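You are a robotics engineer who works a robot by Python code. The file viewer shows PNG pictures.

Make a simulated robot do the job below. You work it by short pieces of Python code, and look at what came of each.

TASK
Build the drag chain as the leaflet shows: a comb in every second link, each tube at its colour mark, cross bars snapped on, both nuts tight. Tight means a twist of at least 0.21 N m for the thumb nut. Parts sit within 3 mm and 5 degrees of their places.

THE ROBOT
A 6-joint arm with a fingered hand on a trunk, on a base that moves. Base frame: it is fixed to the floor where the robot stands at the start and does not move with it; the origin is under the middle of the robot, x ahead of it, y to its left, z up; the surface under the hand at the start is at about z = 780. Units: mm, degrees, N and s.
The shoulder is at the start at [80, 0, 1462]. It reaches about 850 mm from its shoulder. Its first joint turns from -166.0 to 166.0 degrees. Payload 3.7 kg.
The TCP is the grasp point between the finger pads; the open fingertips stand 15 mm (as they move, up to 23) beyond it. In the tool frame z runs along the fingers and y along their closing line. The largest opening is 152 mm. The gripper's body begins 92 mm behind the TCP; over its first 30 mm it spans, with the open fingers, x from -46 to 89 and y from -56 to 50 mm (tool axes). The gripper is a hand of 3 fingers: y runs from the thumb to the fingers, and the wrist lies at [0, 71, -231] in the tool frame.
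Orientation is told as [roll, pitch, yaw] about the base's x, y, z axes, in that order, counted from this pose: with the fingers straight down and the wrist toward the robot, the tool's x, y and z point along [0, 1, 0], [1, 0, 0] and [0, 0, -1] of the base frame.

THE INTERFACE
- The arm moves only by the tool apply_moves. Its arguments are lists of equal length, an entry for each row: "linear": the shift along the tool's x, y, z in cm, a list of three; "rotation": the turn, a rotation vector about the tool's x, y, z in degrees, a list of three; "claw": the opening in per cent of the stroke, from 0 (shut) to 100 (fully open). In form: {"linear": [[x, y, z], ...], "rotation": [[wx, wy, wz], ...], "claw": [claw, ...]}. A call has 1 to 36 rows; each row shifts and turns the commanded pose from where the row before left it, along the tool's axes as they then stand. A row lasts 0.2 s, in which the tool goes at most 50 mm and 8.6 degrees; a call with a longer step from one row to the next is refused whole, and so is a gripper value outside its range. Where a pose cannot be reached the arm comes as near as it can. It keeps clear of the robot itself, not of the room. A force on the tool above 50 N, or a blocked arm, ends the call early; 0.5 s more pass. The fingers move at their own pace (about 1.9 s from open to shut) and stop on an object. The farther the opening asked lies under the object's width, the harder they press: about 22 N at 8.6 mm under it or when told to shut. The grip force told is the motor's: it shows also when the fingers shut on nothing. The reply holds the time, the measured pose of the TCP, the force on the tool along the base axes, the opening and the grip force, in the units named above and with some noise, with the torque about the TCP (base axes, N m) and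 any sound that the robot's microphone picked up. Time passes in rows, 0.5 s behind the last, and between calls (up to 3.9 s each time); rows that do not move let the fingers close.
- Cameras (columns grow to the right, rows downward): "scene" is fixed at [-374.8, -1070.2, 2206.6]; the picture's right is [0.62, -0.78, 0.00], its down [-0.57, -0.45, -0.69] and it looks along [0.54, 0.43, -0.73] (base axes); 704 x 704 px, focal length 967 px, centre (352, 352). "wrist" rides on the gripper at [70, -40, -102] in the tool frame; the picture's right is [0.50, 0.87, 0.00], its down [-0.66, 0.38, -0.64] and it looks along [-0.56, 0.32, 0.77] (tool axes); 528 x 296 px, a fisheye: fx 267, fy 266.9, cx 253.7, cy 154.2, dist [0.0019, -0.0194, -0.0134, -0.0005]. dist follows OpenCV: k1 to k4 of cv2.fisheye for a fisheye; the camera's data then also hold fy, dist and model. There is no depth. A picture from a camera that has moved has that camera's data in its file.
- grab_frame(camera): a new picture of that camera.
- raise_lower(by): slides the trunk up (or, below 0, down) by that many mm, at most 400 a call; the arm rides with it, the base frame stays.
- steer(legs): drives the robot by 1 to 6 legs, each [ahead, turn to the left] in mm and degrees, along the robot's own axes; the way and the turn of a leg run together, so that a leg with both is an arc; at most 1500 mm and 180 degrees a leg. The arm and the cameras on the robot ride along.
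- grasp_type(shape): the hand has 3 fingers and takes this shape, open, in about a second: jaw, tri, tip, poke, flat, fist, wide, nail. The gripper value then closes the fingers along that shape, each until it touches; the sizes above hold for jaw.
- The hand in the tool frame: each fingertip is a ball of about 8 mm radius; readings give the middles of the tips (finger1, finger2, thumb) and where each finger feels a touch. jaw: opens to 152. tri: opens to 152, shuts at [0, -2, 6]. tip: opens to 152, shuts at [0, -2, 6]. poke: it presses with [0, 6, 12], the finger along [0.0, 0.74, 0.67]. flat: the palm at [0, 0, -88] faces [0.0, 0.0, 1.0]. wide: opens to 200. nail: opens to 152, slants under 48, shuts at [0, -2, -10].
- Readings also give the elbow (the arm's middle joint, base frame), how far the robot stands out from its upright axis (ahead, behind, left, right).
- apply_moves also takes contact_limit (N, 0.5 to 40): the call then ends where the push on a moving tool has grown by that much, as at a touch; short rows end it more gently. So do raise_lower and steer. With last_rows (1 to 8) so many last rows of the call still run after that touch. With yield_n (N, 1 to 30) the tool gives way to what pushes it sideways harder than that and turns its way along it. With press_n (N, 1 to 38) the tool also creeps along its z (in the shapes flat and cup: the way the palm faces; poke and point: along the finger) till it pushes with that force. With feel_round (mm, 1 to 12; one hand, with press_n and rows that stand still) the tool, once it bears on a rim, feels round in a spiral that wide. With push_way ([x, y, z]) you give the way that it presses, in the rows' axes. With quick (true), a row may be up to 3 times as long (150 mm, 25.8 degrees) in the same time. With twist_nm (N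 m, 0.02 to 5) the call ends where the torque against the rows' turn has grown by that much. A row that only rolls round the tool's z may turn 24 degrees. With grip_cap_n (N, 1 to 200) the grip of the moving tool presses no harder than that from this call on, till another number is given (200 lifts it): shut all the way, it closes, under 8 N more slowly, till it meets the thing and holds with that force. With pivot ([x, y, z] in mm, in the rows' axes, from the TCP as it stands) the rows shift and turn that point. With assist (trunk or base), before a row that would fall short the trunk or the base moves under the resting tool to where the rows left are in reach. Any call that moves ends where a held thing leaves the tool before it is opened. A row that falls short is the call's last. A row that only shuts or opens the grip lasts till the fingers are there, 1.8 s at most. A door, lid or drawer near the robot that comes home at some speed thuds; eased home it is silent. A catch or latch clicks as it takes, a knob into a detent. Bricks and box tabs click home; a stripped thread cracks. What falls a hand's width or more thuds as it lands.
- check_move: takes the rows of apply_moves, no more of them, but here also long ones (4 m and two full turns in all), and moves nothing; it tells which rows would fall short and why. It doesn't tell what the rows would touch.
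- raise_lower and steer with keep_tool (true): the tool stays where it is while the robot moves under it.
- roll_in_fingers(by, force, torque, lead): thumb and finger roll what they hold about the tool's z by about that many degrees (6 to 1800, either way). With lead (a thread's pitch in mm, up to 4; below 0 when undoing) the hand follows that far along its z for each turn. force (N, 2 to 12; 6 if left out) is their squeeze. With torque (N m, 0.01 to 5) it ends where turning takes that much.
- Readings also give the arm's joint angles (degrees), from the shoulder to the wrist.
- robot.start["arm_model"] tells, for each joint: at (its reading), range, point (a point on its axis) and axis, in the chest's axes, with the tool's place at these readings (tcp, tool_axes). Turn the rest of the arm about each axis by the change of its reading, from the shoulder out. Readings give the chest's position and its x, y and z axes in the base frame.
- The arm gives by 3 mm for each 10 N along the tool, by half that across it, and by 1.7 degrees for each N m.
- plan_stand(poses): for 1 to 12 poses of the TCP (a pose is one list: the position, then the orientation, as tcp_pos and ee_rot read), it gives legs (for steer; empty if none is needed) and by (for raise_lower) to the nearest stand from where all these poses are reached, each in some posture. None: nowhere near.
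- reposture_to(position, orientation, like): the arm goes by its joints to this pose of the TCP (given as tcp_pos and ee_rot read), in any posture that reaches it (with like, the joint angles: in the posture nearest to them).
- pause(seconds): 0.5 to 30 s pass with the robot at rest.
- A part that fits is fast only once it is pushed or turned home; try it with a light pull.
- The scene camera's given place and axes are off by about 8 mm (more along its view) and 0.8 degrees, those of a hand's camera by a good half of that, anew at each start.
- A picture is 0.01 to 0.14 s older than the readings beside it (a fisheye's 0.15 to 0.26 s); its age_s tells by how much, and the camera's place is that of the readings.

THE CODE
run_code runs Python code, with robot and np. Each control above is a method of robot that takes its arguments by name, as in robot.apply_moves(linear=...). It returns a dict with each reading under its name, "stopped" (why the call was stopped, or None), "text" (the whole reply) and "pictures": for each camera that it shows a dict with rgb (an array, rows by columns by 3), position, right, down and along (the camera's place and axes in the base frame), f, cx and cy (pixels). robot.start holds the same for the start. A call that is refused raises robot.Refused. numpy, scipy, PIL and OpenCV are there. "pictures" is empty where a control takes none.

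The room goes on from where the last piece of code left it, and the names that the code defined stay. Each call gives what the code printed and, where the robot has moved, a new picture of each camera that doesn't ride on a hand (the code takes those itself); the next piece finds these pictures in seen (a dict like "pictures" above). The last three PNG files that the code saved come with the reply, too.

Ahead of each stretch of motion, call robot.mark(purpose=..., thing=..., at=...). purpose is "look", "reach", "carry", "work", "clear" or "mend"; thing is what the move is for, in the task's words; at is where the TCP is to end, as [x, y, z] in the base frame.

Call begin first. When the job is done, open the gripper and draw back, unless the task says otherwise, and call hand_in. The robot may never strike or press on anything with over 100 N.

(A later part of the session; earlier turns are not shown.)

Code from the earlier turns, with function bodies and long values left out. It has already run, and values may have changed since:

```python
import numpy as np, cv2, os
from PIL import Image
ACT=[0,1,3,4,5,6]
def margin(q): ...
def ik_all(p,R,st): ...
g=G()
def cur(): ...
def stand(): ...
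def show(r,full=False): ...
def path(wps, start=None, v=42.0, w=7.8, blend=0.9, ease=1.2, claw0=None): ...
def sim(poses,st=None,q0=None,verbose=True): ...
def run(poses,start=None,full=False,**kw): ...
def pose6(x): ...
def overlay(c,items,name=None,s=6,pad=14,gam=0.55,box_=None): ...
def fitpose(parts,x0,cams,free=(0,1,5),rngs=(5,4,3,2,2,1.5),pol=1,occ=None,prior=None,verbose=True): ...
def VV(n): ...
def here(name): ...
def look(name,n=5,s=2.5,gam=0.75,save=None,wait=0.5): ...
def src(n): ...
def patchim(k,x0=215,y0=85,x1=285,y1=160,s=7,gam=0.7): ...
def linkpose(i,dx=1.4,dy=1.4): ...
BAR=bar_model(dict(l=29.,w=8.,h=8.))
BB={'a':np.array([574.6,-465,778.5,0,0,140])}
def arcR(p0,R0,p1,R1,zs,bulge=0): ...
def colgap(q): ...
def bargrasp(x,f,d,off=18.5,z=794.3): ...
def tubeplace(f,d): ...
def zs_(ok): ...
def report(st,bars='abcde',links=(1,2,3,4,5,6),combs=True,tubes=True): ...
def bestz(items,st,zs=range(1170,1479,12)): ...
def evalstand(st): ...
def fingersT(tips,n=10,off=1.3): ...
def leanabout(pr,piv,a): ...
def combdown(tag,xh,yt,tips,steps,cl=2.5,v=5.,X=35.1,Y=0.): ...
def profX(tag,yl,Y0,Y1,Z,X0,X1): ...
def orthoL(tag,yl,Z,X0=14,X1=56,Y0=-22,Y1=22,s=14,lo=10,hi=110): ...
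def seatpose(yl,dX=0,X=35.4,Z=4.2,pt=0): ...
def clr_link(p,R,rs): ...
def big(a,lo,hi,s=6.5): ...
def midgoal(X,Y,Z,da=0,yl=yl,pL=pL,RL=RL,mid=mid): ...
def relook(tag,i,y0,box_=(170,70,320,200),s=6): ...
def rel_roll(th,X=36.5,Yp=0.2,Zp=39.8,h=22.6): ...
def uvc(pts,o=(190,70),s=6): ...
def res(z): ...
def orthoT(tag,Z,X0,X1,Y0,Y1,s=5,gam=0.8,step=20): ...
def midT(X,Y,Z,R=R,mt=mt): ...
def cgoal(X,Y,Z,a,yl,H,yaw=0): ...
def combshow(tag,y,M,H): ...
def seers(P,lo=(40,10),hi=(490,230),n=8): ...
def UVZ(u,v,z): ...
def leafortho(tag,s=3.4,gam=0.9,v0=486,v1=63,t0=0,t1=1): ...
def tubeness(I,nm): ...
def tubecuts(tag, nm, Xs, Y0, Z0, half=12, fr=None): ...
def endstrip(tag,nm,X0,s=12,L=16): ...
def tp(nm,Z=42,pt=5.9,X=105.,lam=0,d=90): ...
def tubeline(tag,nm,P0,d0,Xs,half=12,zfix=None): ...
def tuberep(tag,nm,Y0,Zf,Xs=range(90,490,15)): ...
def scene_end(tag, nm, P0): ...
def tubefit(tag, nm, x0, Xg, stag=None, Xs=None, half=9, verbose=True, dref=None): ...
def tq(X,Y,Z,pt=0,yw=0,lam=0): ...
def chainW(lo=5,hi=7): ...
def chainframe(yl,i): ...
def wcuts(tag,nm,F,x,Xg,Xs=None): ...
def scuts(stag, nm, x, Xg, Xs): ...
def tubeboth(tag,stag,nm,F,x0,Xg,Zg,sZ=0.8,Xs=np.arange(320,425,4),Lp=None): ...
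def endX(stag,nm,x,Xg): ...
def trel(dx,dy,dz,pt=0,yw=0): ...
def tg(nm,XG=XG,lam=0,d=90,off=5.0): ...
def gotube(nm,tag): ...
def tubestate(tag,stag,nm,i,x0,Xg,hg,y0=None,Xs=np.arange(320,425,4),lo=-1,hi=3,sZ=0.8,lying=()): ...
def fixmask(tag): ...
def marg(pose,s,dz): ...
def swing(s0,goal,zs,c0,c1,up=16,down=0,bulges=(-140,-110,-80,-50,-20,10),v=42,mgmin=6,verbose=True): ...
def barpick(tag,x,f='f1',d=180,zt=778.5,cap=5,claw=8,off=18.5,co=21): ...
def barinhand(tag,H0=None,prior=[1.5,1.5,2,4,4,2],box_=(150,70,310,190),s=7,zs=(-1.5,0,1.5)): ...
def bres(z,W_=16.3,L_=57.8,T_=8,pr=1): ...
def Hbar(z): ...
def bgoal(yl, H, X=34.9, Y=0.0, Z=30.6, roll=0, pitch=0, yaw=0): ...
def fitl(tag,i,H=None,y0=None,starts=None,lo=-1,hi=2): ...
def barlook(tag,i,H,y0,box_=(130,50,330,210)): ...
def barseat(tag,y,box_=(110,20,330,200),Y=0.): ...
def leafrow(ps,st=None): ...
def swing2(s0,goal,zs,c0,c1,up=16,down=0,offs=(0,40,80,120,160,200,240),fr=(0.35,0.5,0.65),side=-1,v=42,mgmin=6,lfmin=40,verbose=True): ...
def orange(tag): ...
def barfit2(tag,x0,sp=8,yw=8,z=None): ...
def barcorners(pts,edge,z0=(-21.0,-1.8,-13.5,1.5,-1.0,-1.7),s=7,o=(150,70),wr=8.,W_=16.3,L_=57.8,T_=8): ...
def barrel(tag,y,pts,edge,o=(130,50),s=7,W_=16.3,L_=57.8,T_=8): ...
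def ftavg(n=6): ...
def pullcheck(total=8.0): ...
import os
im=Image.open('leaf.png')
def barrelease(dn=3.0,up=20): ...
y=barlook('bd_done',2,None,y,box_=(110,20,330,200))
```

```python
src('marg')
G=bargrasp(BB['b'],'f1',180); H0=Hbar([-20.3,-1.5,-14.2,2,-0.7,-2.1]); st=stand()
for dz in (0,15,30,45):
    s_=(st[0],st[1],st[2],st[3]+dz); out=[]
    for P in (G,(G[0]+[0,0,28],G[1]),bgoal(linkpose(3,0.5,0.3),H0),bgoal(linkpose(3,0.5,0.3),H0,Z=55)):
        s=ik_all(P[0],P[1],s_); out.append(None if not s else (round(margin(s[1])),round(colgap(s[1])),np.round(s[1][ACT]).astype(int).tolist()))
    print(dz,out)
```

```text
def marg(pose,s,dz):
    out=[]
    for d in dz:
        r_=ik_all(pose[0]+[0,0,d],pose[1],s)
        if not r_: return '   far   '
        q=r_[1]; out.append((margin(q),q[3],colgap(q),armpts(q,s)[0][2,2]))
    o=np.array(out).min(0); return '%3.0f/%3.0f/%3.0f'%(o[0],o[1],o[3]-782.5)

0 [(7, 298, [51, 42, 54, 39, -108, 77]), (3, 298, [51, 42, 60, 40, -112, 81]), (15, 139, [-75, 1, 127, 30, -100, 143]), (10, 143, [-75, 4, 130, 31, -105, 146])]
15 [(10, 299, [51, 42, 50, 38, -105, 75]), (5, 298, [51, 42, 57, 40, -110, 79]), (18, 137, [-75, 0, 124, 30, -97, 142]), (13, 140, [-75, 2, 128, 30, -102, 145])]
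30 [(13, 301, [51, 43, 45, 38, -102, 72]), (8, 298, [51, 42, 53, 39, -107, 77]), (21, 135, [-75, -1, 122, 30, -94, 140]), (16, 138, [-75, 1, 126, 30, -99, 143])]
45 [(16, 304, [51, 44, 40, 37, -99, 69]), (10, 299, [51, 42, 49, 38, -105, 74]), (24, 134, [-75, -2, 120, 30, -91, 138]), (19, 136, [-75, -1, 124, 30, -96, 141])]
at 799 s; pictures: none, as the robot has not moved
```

```python
def swing3(s0,goal,zs,c0,c1,up=16,down=0,bulges=(-140,-110,-80,-50,-20,10,40),v=42,mgmin=6,lfmin=50,verbose=True,st=None):
    st=st or stand(); a0=(s0[0]+[0,0,up],s0[1]); a1=(goal[0]+[0,0,down],goal[1]); best=None
    for b in bulges:
        vv=arcR(a0[0],a0[1],a1[0],a1[1],zs,bulge=b); cs=np.linspace(c0,c1,len(vv)+2)
        ps=path(([a0+(c0,)] if up else [])+[w+(cc,) for w,cc in zip(vv,cs[1:-1])]+([a1+(c1,)] if down else [])+[goal+(c1,)],start=s0,blend=1.0,v=v)
        S=[ik_all(p,R,st) for p,R,c in ps]
        if not all(S): continue
        mg=min(margin(s_[1]) for s_ in S); cg=min(colgap(s_[1]) for s_ in S); L=sum(np.linalg.norm(ps[i+1][0]-ps[i][0]) for i in range(len(ps)-1)); lf=min(min(x) for x in leafrow(ps,st))
        if verbose: print(b,'rows',len(ps),'len %.0f margin %.0f col %.0f leaf %.0f'%(L,mg,cg,lf))
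        ok=mg>=mgmin and cg>=70 and lf>=lfmin; key=(ok,-L if ok else min(mg*8,lf))
        if best is None or key>best[0]: best=(key,ps,b)
    print('best',best[0][0],best[2]); ps=best[1]; q,bad=sim(ps,st=st); assert not bad; return ps
p,R=here('bd_done'); st=stand(); st2=(st[0],st[1],st[2],st[3]+35)
ps=swing3((p+[0,0,35],R),(G[0]+[0,0,28],G[1]),[872,860,848,838,830],21,21,up=0,st=st2)
print([p_.round().tolist() for p_,R_,c_ in ps])
```

```text
-140 rows 22 len 828 margin -1 col 152 leaf 108
-110 rows 22 len 849 margin 0 col 153 leaf 86
-80 rows 23 len 875 margin 2 col 153 leaf 63
-50 rows 24 len 907 margin 4 col 154 leaf 43
-20 rows 25 len 943 margin 6 col 154 leaf 16
10 rows 26 len 984 margin 7 col 154 leaf -4
40 rows 27 len 1028 margin 8 col 155 leaf -10
best False -50
rows 24 margin 4 maxdq 7 leaflet 43 armlow 913 end [51.0, 42.0, 52.0, 39.0, -107.0, 76.0]  
[[523.0, 8.0, 879.0], [558.0, -11.0, 877.0], [594.0, -31.0, 874.0], [628.0, -53.0, 872.0], [657.0, -79.0, 869.0], [685.0, -109.0, 865.0], [712.0, -140.0, 862.0], [734.0, -173.0, 858.0], [752.0, -209.0, 855.0], [770.0, -246.0, 852.0], [784.0, -283.0, 848.0], [794.0, -322.0, 845.0], [800.0, -362.0, 843.0], [805.0, -403.0, 840.0], [807.0, -443.0, 838.0], [802.0, -483.0, 836.0], [795.0, -523.0, 834.0], [788.0, -563.0, 832.0], [777.0, -601.0, 830.0], [759.0, -637.0, 828.0], [738.0, -672.0, 826.0], [717.0, -707.0, 825.0], [697.0, -742.0, 823.0], [688.0, -756.0, 822.0]]
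at 799 s; pictures: none, as the robot has not moved
```

```python
for dz in (50,65):
    st2=(st[0],st[1],st[2],st[3]+dz); print('dz',dz)
    try: ps=swing3((p+[0,0,dz],R),(G[0]+[0,0,28],G[1]),[868,848,838,832,826],21,21,up=0,st=st2,bulges=(-140,-110,-80,-50))
    except AssertionError: pass
    for P in (G,bgoal(linkpose(3,0.5,0.3),H0)):
        s=ik_all(P[0],P[1],st2); print(None if not s else (round(margin(s[1])),round(colgap(s[1])),np.round(s[1][ACT]).astype(int).tolist()))
```

```text
dz 50
-140 rows 22 len 830 margin 2 col 152 leaf 104
-110 rows 22 len 851 margin 3 col 153 leaf 81
-80 rows 23 len 878 margin 5 col 153 leaf 58
-50 rows 24 len 910 margin 7 col 154 leaf 39
best False -80
rows 23 margin 5 maxdq 9 leaflet 58 armlow 920 end [51.0, 42.0, 48.0, 38.0, -104.0, 73.0]  
(18, 306, [51, 44, 38, 37, -97, 68])
(25, 133, [-75, -2, 119, 30, -90, 138])
dz 65
-140 rows 22 len 834 margin 4 col 150 leaf 104
-110 rows 23 len 855 margin 6 col 152 leaf 81
-80 rows 23 len 881 margin 7 col 153 leaf 59
-50 rows 24 len 913 margin 9 col 153 leaf 38
best True -80
rows 23 margin 7 maxdq 10 leaflet 59 armlow 934 end [51.0, 43.0, 43.0, 37.0, -100.0, 71.0]  
(23, 313, [51, 46, 30, 37, -92, 65])
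(28, 132, [-75, -3, 116, 30, -87, 136])
at 799 s; pictures: none, as the robot has not moved
```

```python
robot.mark(purpose='reach',thing='cross bar',at=G[0].round(1).tolist())
r=show(robot.raise_lower(by=50))
s0=cur()
ps=swing3(s0,(G[0]+[0,0,28],G[1]),[868,848,838,832,826],21,21,up=0,bulges=(-82,),mgmin=4)
r=run(ps,start=s0)
c=look('bb1'); xb=barfit2('bb1',BB['b'],sp=6,yw=5)
xz=fitpose(BAR,xb,[VV('bb1')],free=(0,1,2,5),rngs=(3,2),pol=0,verbose=False); print(xb.round(1),xz.round(1),here('bb1')[0])
overlay(VV('bb1'),[(BAR,pose6(xb))],'a.png',s=6,box_=(120,30,330,220))
```

```text
STOP: None time_s 800.1 | tcp_pos [506.1, 15.8, 896.1] | ee_rot [-1.7, -1.8, -66.4] | force [0.0, 0.4, 1.2] | ft_torque [-0.03, -0.01, -0.02] | opening 32.7 | grasp_force 0.1 | fingertips [[19.6, 12.2, 6.1], [-21.2, 12.0, 5.7], [-0.1, -23.7, 5.7]] | joint angles [-79.0, 13.1, 0.0, 116.0, 28.2, -100.3, 146.2] | chest position [328.2, -332.0, 1316.0]
-82 rows 23 len 877 margin 5 col 153 leaf 60
best True -82
rows 23 margin 5 maxdq 9 leaflet 60 armlow 919 end [51.0, 42.0, 48.0, 38.0, -104.0, 74.0]  
STOP: None time_s 805.3 | tcp_pos [686.4, -757.5, 824.1] | ee_rot [0.3, 0.4, -131.8] | force [0.7, 0.9, 0.1] | ft_torque [-0.03, 0.01, 0.0] | opening 32.7 | grasp_force 0.0 | fingertips [[20.5, 11.8, 6.2], [-21.2, 12.0, 5.7], [-0.1, -23.7, 5.7]] | joint angles [51.3, 41.4, 0.0, 49.9, 38.6, -104.5, 73.8] | chest position [328.3, -332.1, 1316.0]
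   > joints allow a turn about the tool's z of: [90.0, -30.0]
  0.40 [ 683.7 -738.7  778.5  109. ]
  0.40 [ 683.7 -738.7  778.5  109. ]
  0.40 [ 683.7 -738.8  778.5  109. ]
  0.40 [ 683.7 -738.8  778.5  109. ]
[ 683.7 -738.7  778.5    0.     0.   109. ] [ 684.5 -738.8  779.9    0.     0.   108.8] [ 687.3 -757.   823. ]
at 806 s; pictures: scene, a.png
```

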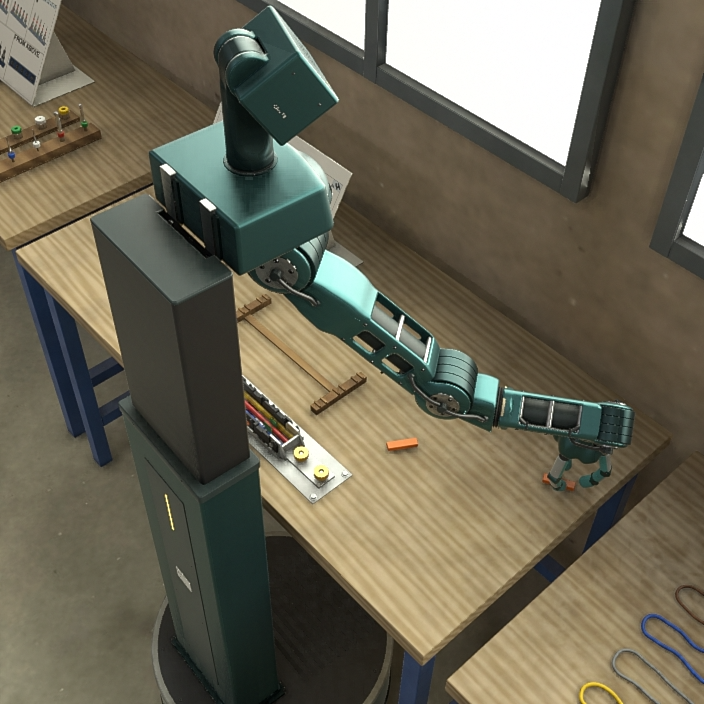

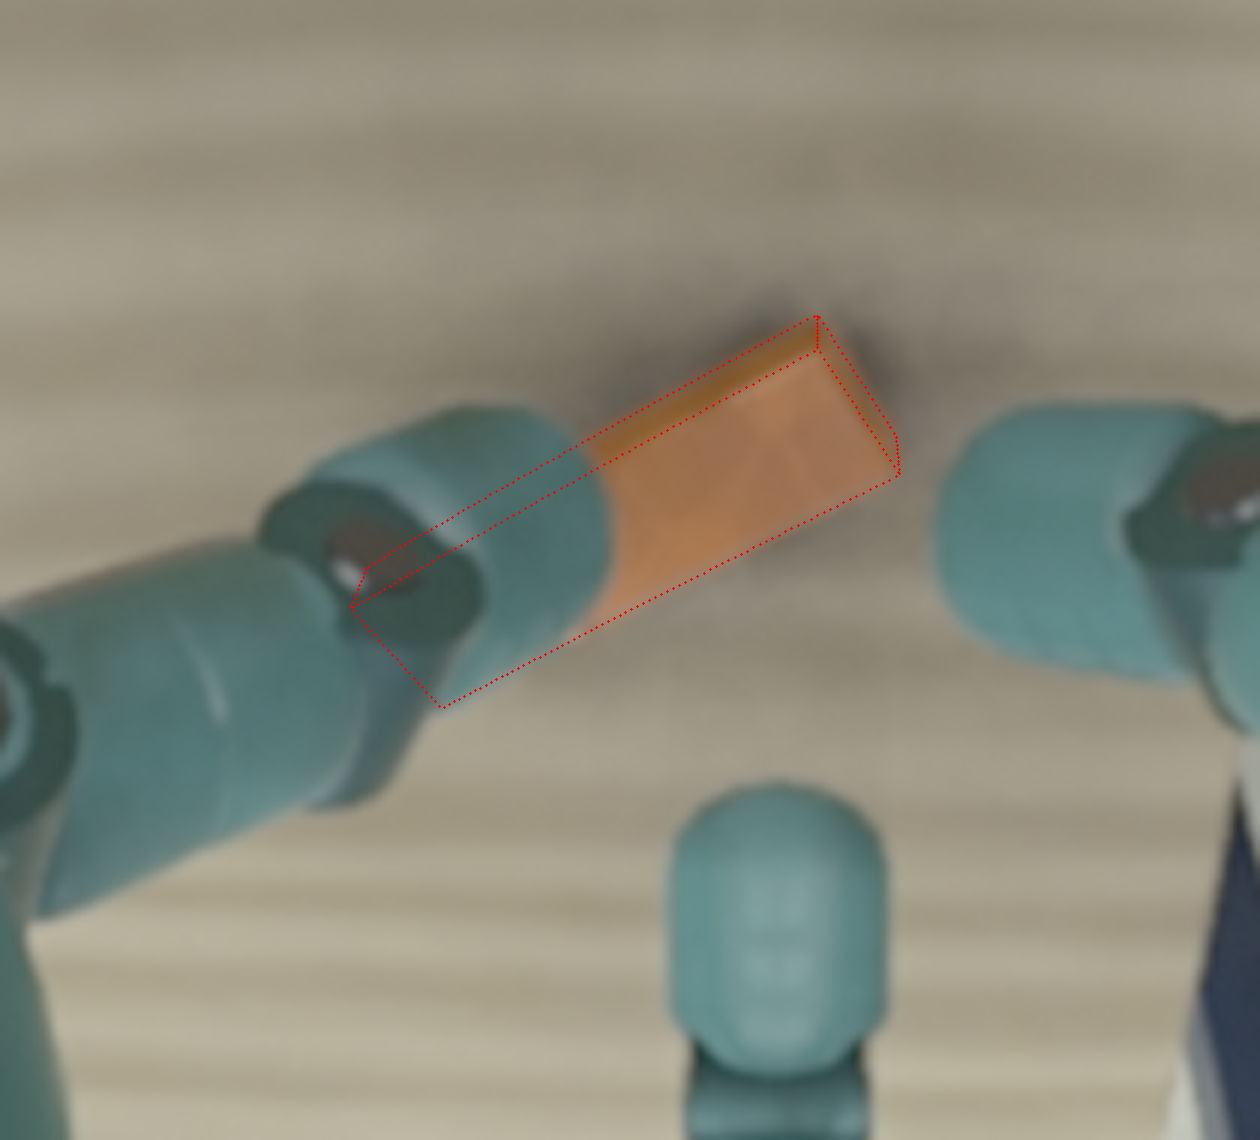

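```python
xb=(xb+xz)/2; xb[2]=778.5
r=barpick('bb1',xb,zt=779.0,cap=6); g.claw=8
c=look('bb2',wait=0.6); print(g.last['tcp_pos'],g.last['grasp_force'],g.last.get('touch'),g.last['fingertips'],g.last.get('mean force'))
Image.fromarray(patchim('bb2',150,70,310,190,7,0.6)).save('a.png')
```

```text
rows 10 margin 12 maxdq 3 leaflet 537 armlow 989 end [51.0, 45.0, 36.0, 37.0, -97.0, 68.0]  
STOP: None time_s 809.5 | tcp_pos [688.6, -755.7, 795.4] | ee_rot [-0.2, 0.0, -131.3] | force [0.8, -0.5, 1.8] | ft_torque [0.04, -0.03, -0.05] | opening 18.2 | grasp_force 5.5 | fingertips [[16.3, 9.2, 6.0], [-15.6, 7.4, 6.7], [0.2, -16.9, 6.2]] | joint angles [50.7, 44.0, 0.0, 38.6, 37.0, -97.8, 68.8] | chest position [328.1, -332.2, 1316.0]
   > mean force: [0.29, -0.48, 1.55]
   > touch: [[11.1, 5.8, 6.6], [-10.6, 3.3, 5.4], [-2.4, -11.5, 8.0]]
   > joints allow a turn about the tool's z of: [90.0, -10.0]
   > a touch in row 11; it went on from row 12
[688.9, -755.5, 795.3] 4.3 [[11.4, 6.4, 5.8], [-12.0, 3.1, 6.2], [-3.2, -11.3, 5.6]] [[16.3, 9.2, 6.0], [-15.2, 9.2, 5.7], [0.2, -16.9, 6.2]] [0.21, -0.25, 1.33]
at 810 s; pictures: scene, a.png
```

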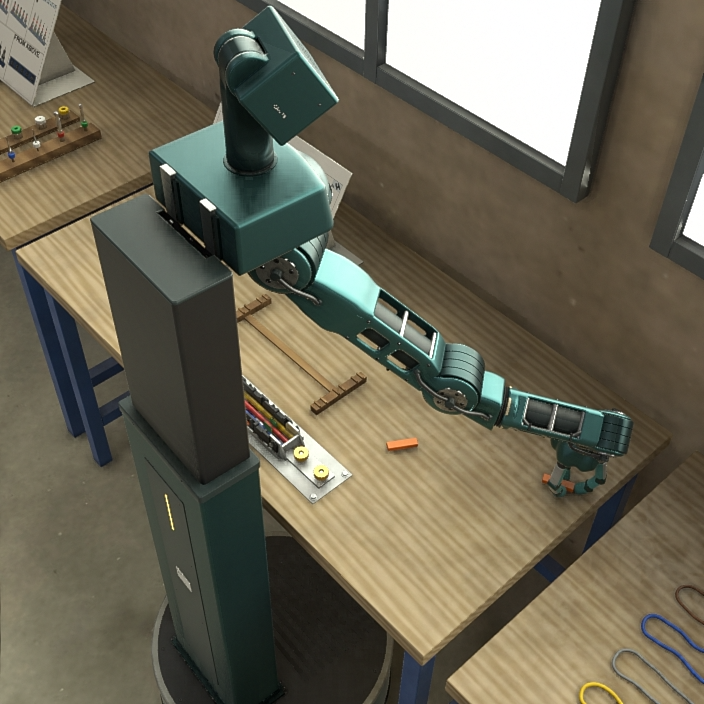

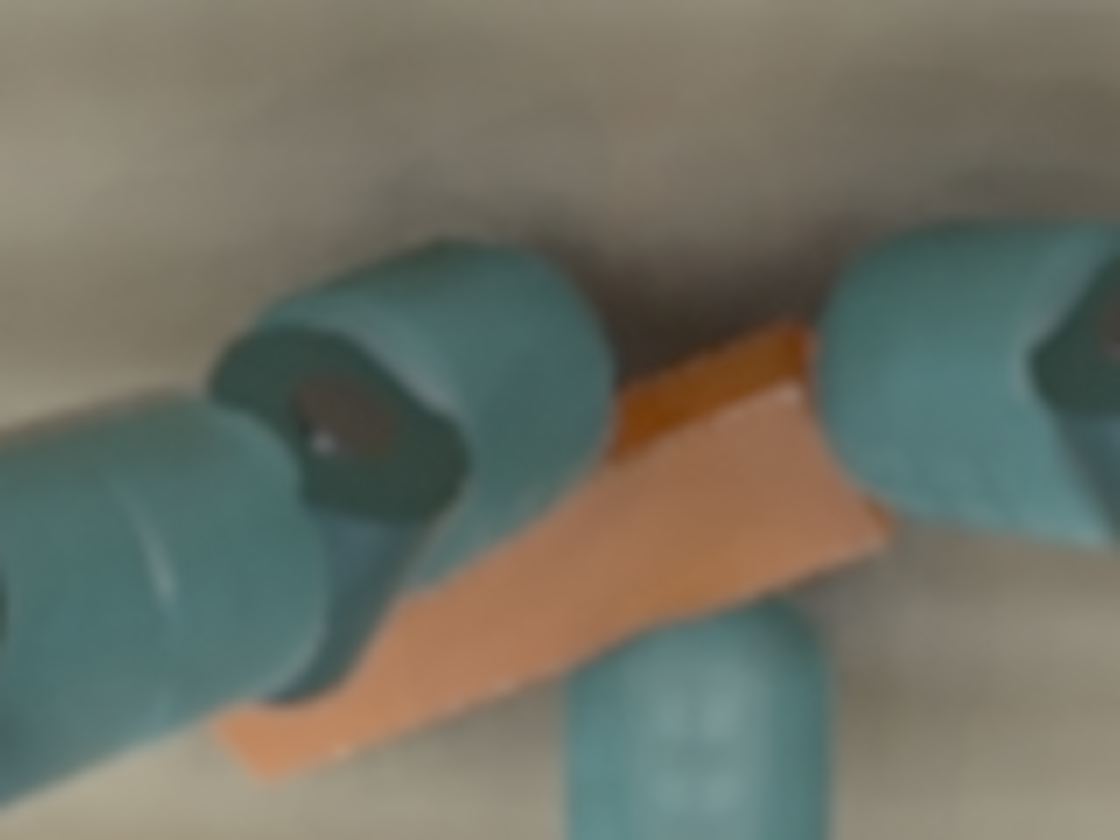

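```python
OFFH=np.array([0.4,0.3,0.6,-2.5,0.1,0.4])
z_b=barcorners([(795,385),(793,318),(890,540),(272,782)],(215,722))
H=Hbar(z_b+OFFH)
yl=linkpose(3,0.5,0.3)+[0,0,-0.3,0,0,0]; Gf=bgoal(yl,H); s0=here('bb2')
ps=swing3(s0,bgoal(yl,H,X=35.7,Y=-0.5,Z=45),[826,834,842,848,850],8,8,up=20,down=10,v=38,bulges=(-110,-80,-50,-20),mgmin=4)
print([p_.round().tolist() for p_,R_,c_ in ps])
```

```text
[-18.7  -2.8 -16.2   1.7  -0.1  -2.6] res [ 0.1 -0.2 -0.3  0.2  0.2  0.1  0.  -0.1  0.1]
-110 rows 23 len 791 margin 2 col 129 leaf 127
-80 rows 24 len 816 margin 4 col 131 leaf 105
-50 rows 25 len 847 margin 5 col 131 leaf 81
-20 rows 26 len 883 margin 7 col 131 leaf 60
best True -50
rows 25 margin 5 maxdq 11 leaflet 81 armlow 911 end [-75.0, -4.0, 123.0, 30.0, -90.0, 138.0]  
[[693.0, -749.0, 804.0], [704.0, -727.0, 817.0], [721.0, -694.0, 820.0], [738.0, -661.0, 822.0], [755.0, -628.0, 824.0], [768.0, -594.0, 826.0], [776.0, -558.0, 828.0], [779.0, -521.0, 830.0], [783.0, -484.0, 831.0], [786.0, -447.0, 833.0], [783.0, -411.0, 835.0], [775.0, -375.0, 837.0], [766.0, -339.0, 839.0], [756.0, -303.0, 841.0], [741.0, -270.0, 843.0], [723.0, -237.0, 845.0], [704.0, -206.0, 847.0], [682.0, -176.0, 848.0], [656.0, -150.0, 849.0], [629.0, -124.0, 849.0], [600.0, -102.0, 850.0], [568.0, -84.0, 851.0], [534.0, -68.0, 852.0], [507.0, -55.0, 847.0], [496.0, -51.0, 843.0]]
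at 810 s; pictures: none, as the robot has not moved
```

```python
robot.mark(purpose='carry',thing='cross bar',at=Gf[0].round(1).tolist())
r=run(ps,start=s0)
c=look('bb3'); y,M,occ=fitl('bb3',3,H)
p,R=here('bb3'); print(y-linkpose(3,0,0), g.last['grasp_force'])
overlay(VV('bb3'),[(M,pose6(y),occ),(BAR,(p+R@H[0],R@H[1]))],'a.png',s=7,box_=(130,30,330,210)); Image.fromarray(patchim('bb3',150,70,310,190,7,0.6)).save('b.png')
```

```text
STOP: None time_s 815.6 | tcp_pos [491.5, -51.5, 841.1] | ee_rot [0.3, 0.7, -67.1] | force [-0.3, -0.6, -0.4] | ft_torque [0.01, -0.01, -0.02] | opening 18.0 | grasp_force 3.8 | fingertips [[16.3, 9.2, 6.0], [-15.2, 8.2, 6.1], [0.2, -16.9, 6.2]] | joint angles [-76.0, -3.9, 0.0, 123.4, 29.2, -90.0, 138.6] | chest position [328.2, -332.2, 1316.0]
   > touch: [[10.1, 6.2, 6.4], [-10.8, 2.5, 6.1], [-2.9, -10.9, 6.1]]
   > joints allow a turn about the tool's z of: [30.0, -40.0]
  score 0.328 [0.26, -0.38, -1.02, 0.0, 0.0, 0.1]
  score 0.322 [0.35, -0.35, -1.32, 0.0, 0.0, 0.05]
  score 0.322 [0.33, -0.34, -1.32, 0.0, 0.0, 0.05]
  score 0.315 [0.26, -0.38, -1.04, 0.0, 0.0, 0.1]
bar in link [36.4 -3.  44.  -0.1  0.   0.2]
[-0.2 -0.7 -1.3  0.   0.   0.1] 4.7
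at 816 s; pictures: scene, a.png, b.png
```

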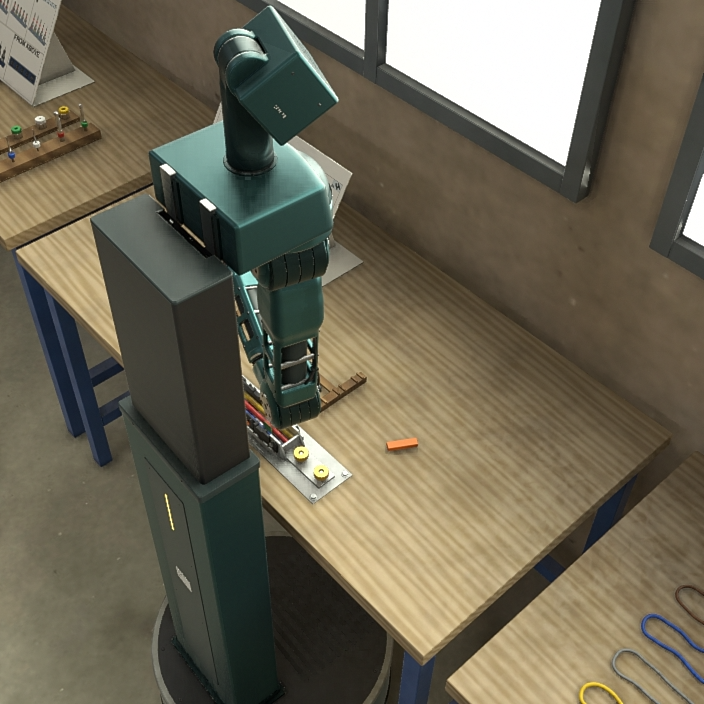

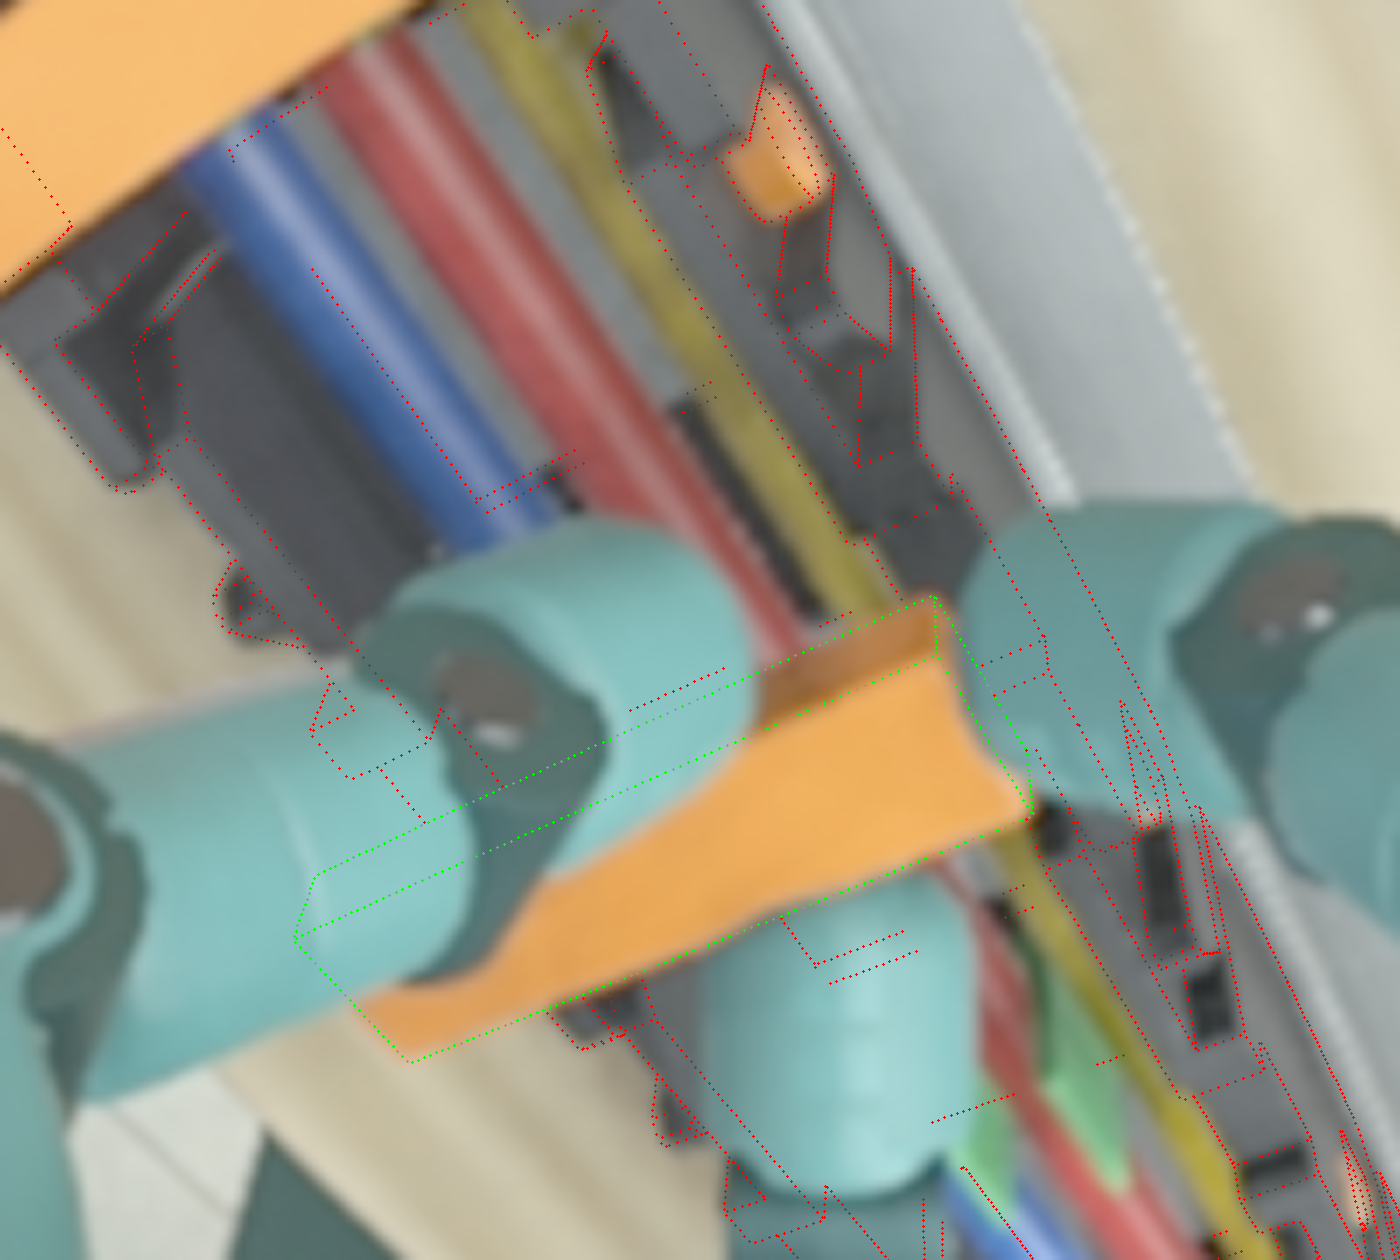

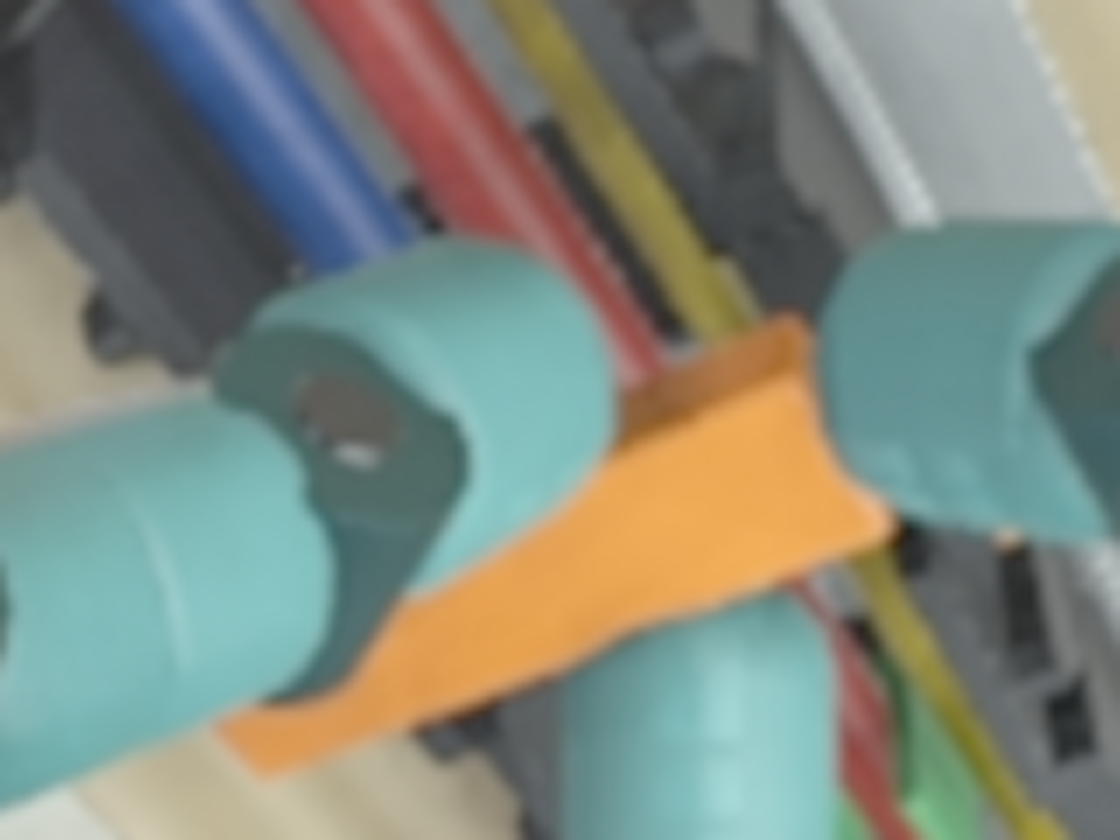

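```python
s0=here('bb3')
ps=path([bgoal(y,H,X=35.9,Y=-0.7,Z=40)+(8,),bgoal(y,H,X=35.9,Y=-0.7,Z=36.5)+(8,)],start=s0,v=3,w=1,blend=0.4,ease=0.8)
sim(ps); r=run(ps,start=s0,contact_limit=2.5)
y=barlook('bb4',3,H,y)
```

```text
rows 4 margin 24 maxdq 1 leaflet 218 armlow 911 end [-75.0, -4.0, 122.0, 30.0, -88.0, 137.0]  
STOP: None time_s 817.4 | tcp_pos [496.5, -51.0, 832.8] | ee_rot [0.3, 0.6, -67.0] | force [-0.7, 0.5, -0.9] | ft_torque [0.02, 0.01, 0.01] | opening 18.8 | grasp_force 5.1 | fingertips [[16.3, 9.2, 6.0], [-14.0, 8.6, 6.7], [0.2, -16.9, 6.2]] | joint angles [-75.1, -4.0, 0.0, 121.6, 29.8, -88.7, 137.1] | chest position [328.2, -332.0, 1316.0]
   > touch: [[10.7, 5.8, 5.9], [-10.5, 2.8, 5.8], [-2.3, -11.4, 5.9]]
   > joints allow a turn about the tool's z of: [30.0, -40.0]
  score 0.318 [0.27, -0.88, 0.52, 0.0, 0.0, 0.01]
  score 0.317 [0.21, -0.85, 0.59, 0.0, 0.0, 0.01]
  score 0.315 [0.3, -0.88, 0.55, 0.0, 0.0, 0.02]
  score 0.314 [0.17, -0.82, 0.66, 0.0, 0.0, 0.01]
bar in link [34.6  0.9 36.4  0.1  0.1  0.1]
tips [[30.6, 37.8, 46.1], [46.3, 11.9, 45.1], [17.1, 10.2, 46.1]] F [0.22, 0.3, -0.22] T [0.0, -0.01, 0.02] grip 5.0 [[11.2, 5.7, 6.1], [-10.8, 2.7, 5.9], [-2.9, -11.2, 6.1]]
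at 818 s; pictures: scene, a.png, b.png
```

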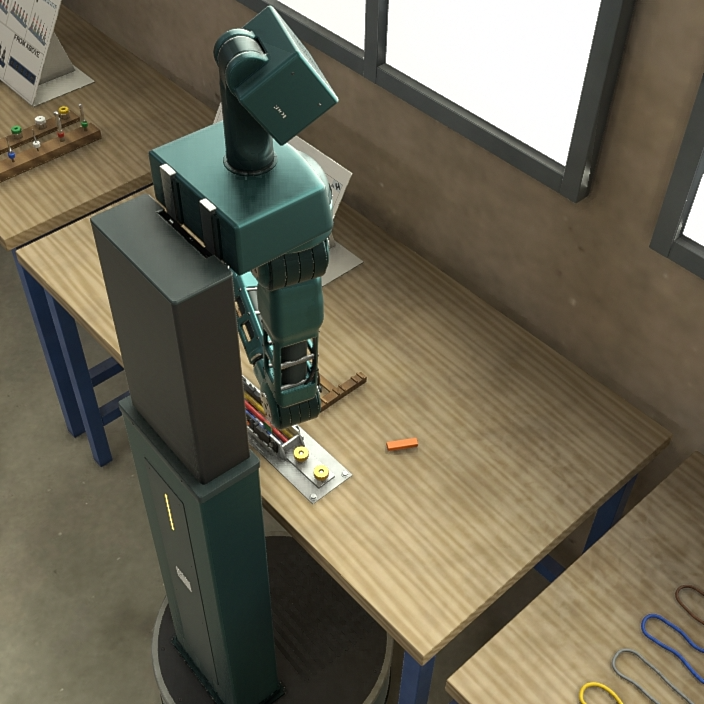

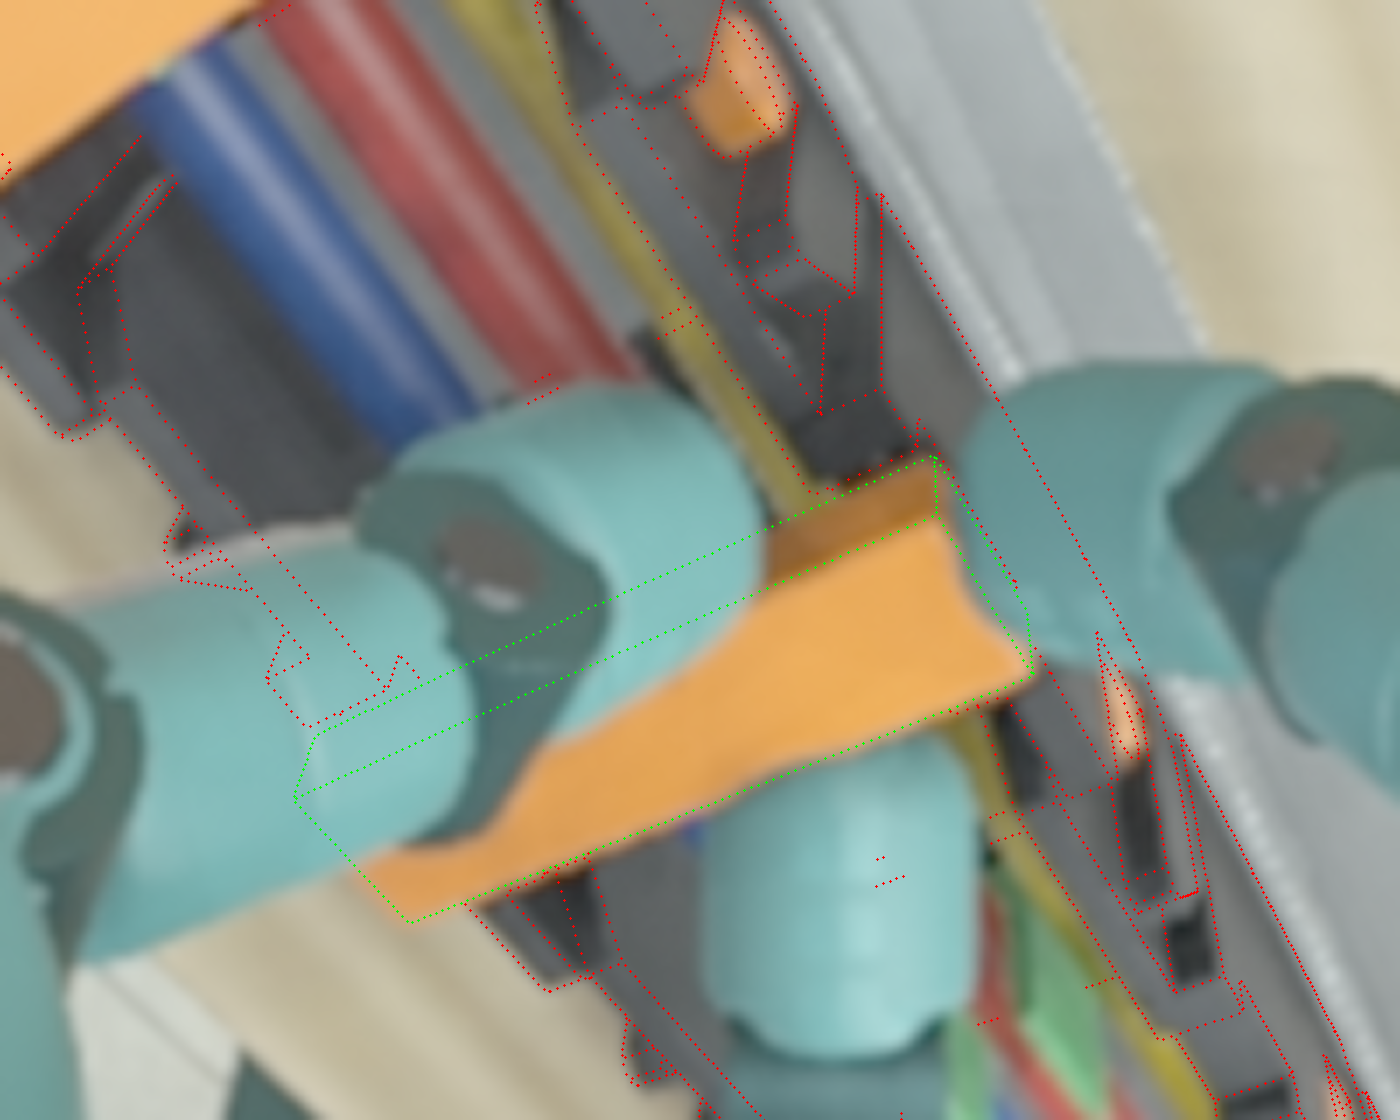

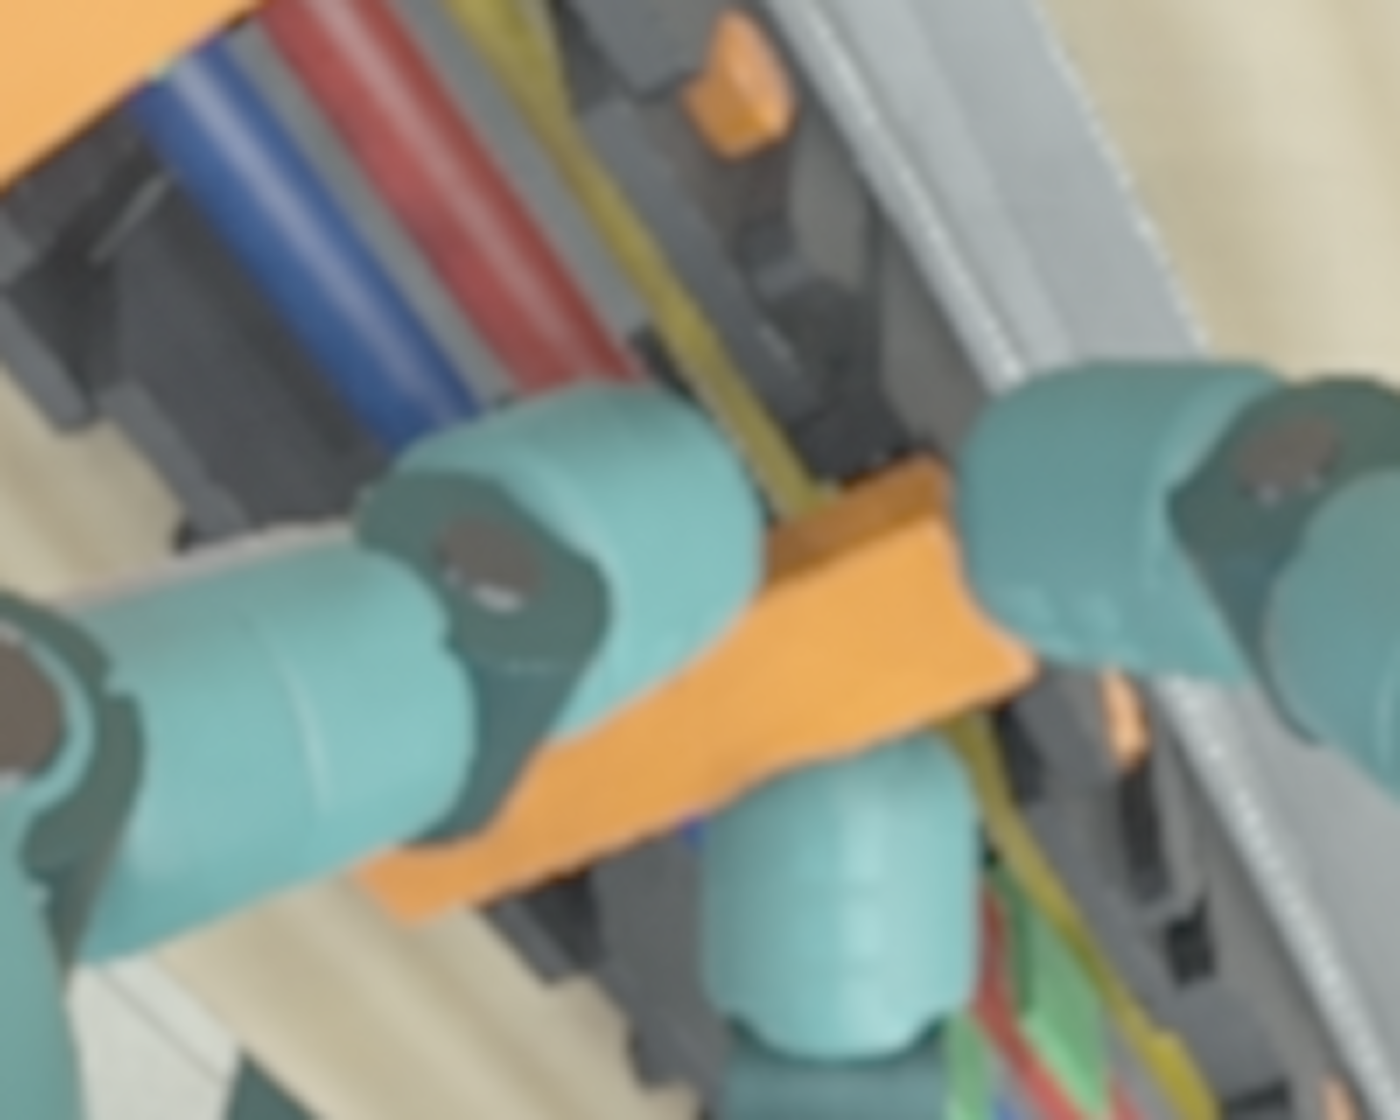

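```python
s0=here('bb4'); p,R=s0; ty,Qy=pose6(y)
ds=[(0.8,-0.4,0),(1.3,-0.7,-0.4),(1.3,-0.7,-1.4),(1.3,-0.7,-2.6),(1.3,-0.7,-3.9),(1.3,-0.7,-5.2),(1.3,-0.7,-6.4),(1.3,-0.7,-7.6),(1.3,-0.7,-8.6)]
ps=[(p+Qy@np.array(d),R,8) for d in ds]
sim(ps); r=run(ps,start=s0,contact_limit=2.5)
y=barlook('bb5',3,H,y)
```

```text
rows 9 margin 25 maxdq 0 leaflet 215 armlow 911 end [-75.0, -5.0, 121.0, 30.0, -87.0, 136.0]  
STOP: stopped in row 9: the force on the tool changed by as much as was asked; the commanded pose now lies on the row's line, as far along as the tool got time_s 820.2 | tcp_pos [496.4, -52.2, 828.7] | ee_rot [0.3, 0.6, -67.0] | force [0.2, 0.2, 1.8] | ft_torque [-0.01, 0.02, -0.03] | opening 19.9 | grasp_force 5.7 | fingertips [[16.6, 8.7, 4.9], [-14.1, 7.6, 5.4], [0.1, -15.9, 5.2]] | joint angles [-75.0, -4.6, 0.0, 121.1, 29.8, -87.7, 136.5] | chest position [328.1, -332.2, 1316.0]
   > touch: [[10.2, 6.5, 4.7], [-10.5, 2.9, 4.8], [-3.1, -11.6, 5.4]]
   > joints allow a turn about the tool's z of: [30.0, -40.0]
   > stopped in row 9: the force on the tool changed by as much as was asked; the commanded pose now lies on the row's line, as far along as the tool got
  score 0.302 [1.58, -0.27, 0.8, 0.0, 0.0, -0.11]
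  score 0.300 [1.68, -0.21, 0.72, 0.0, 0.0, -0.14]
  score 0.293 [1.66, -0.18, 0.75, 0.0, 0.0, -0.16]
  score 0.292 [1.53, -0.21, 0.93, 0.0, 0.0, -0.11]
bar in link [36.6  0.6 31.1 -0.  -0.1  0.2]
tips [[31.9, 37.5, 41.8], [47.4, 11.0, 41.2], [20.0, 10.4, 41.7]] F [-0.85, -0.03, 1.03] T [-0.02, 0.0, 0.01] grip 5.8 [[10.5, 6.7, 6.0], [-10.5, 3.2, 4.0], [-4.5, -11.6, 5.2]]
at 821 s; pictures: scene, a.png, b.png
```

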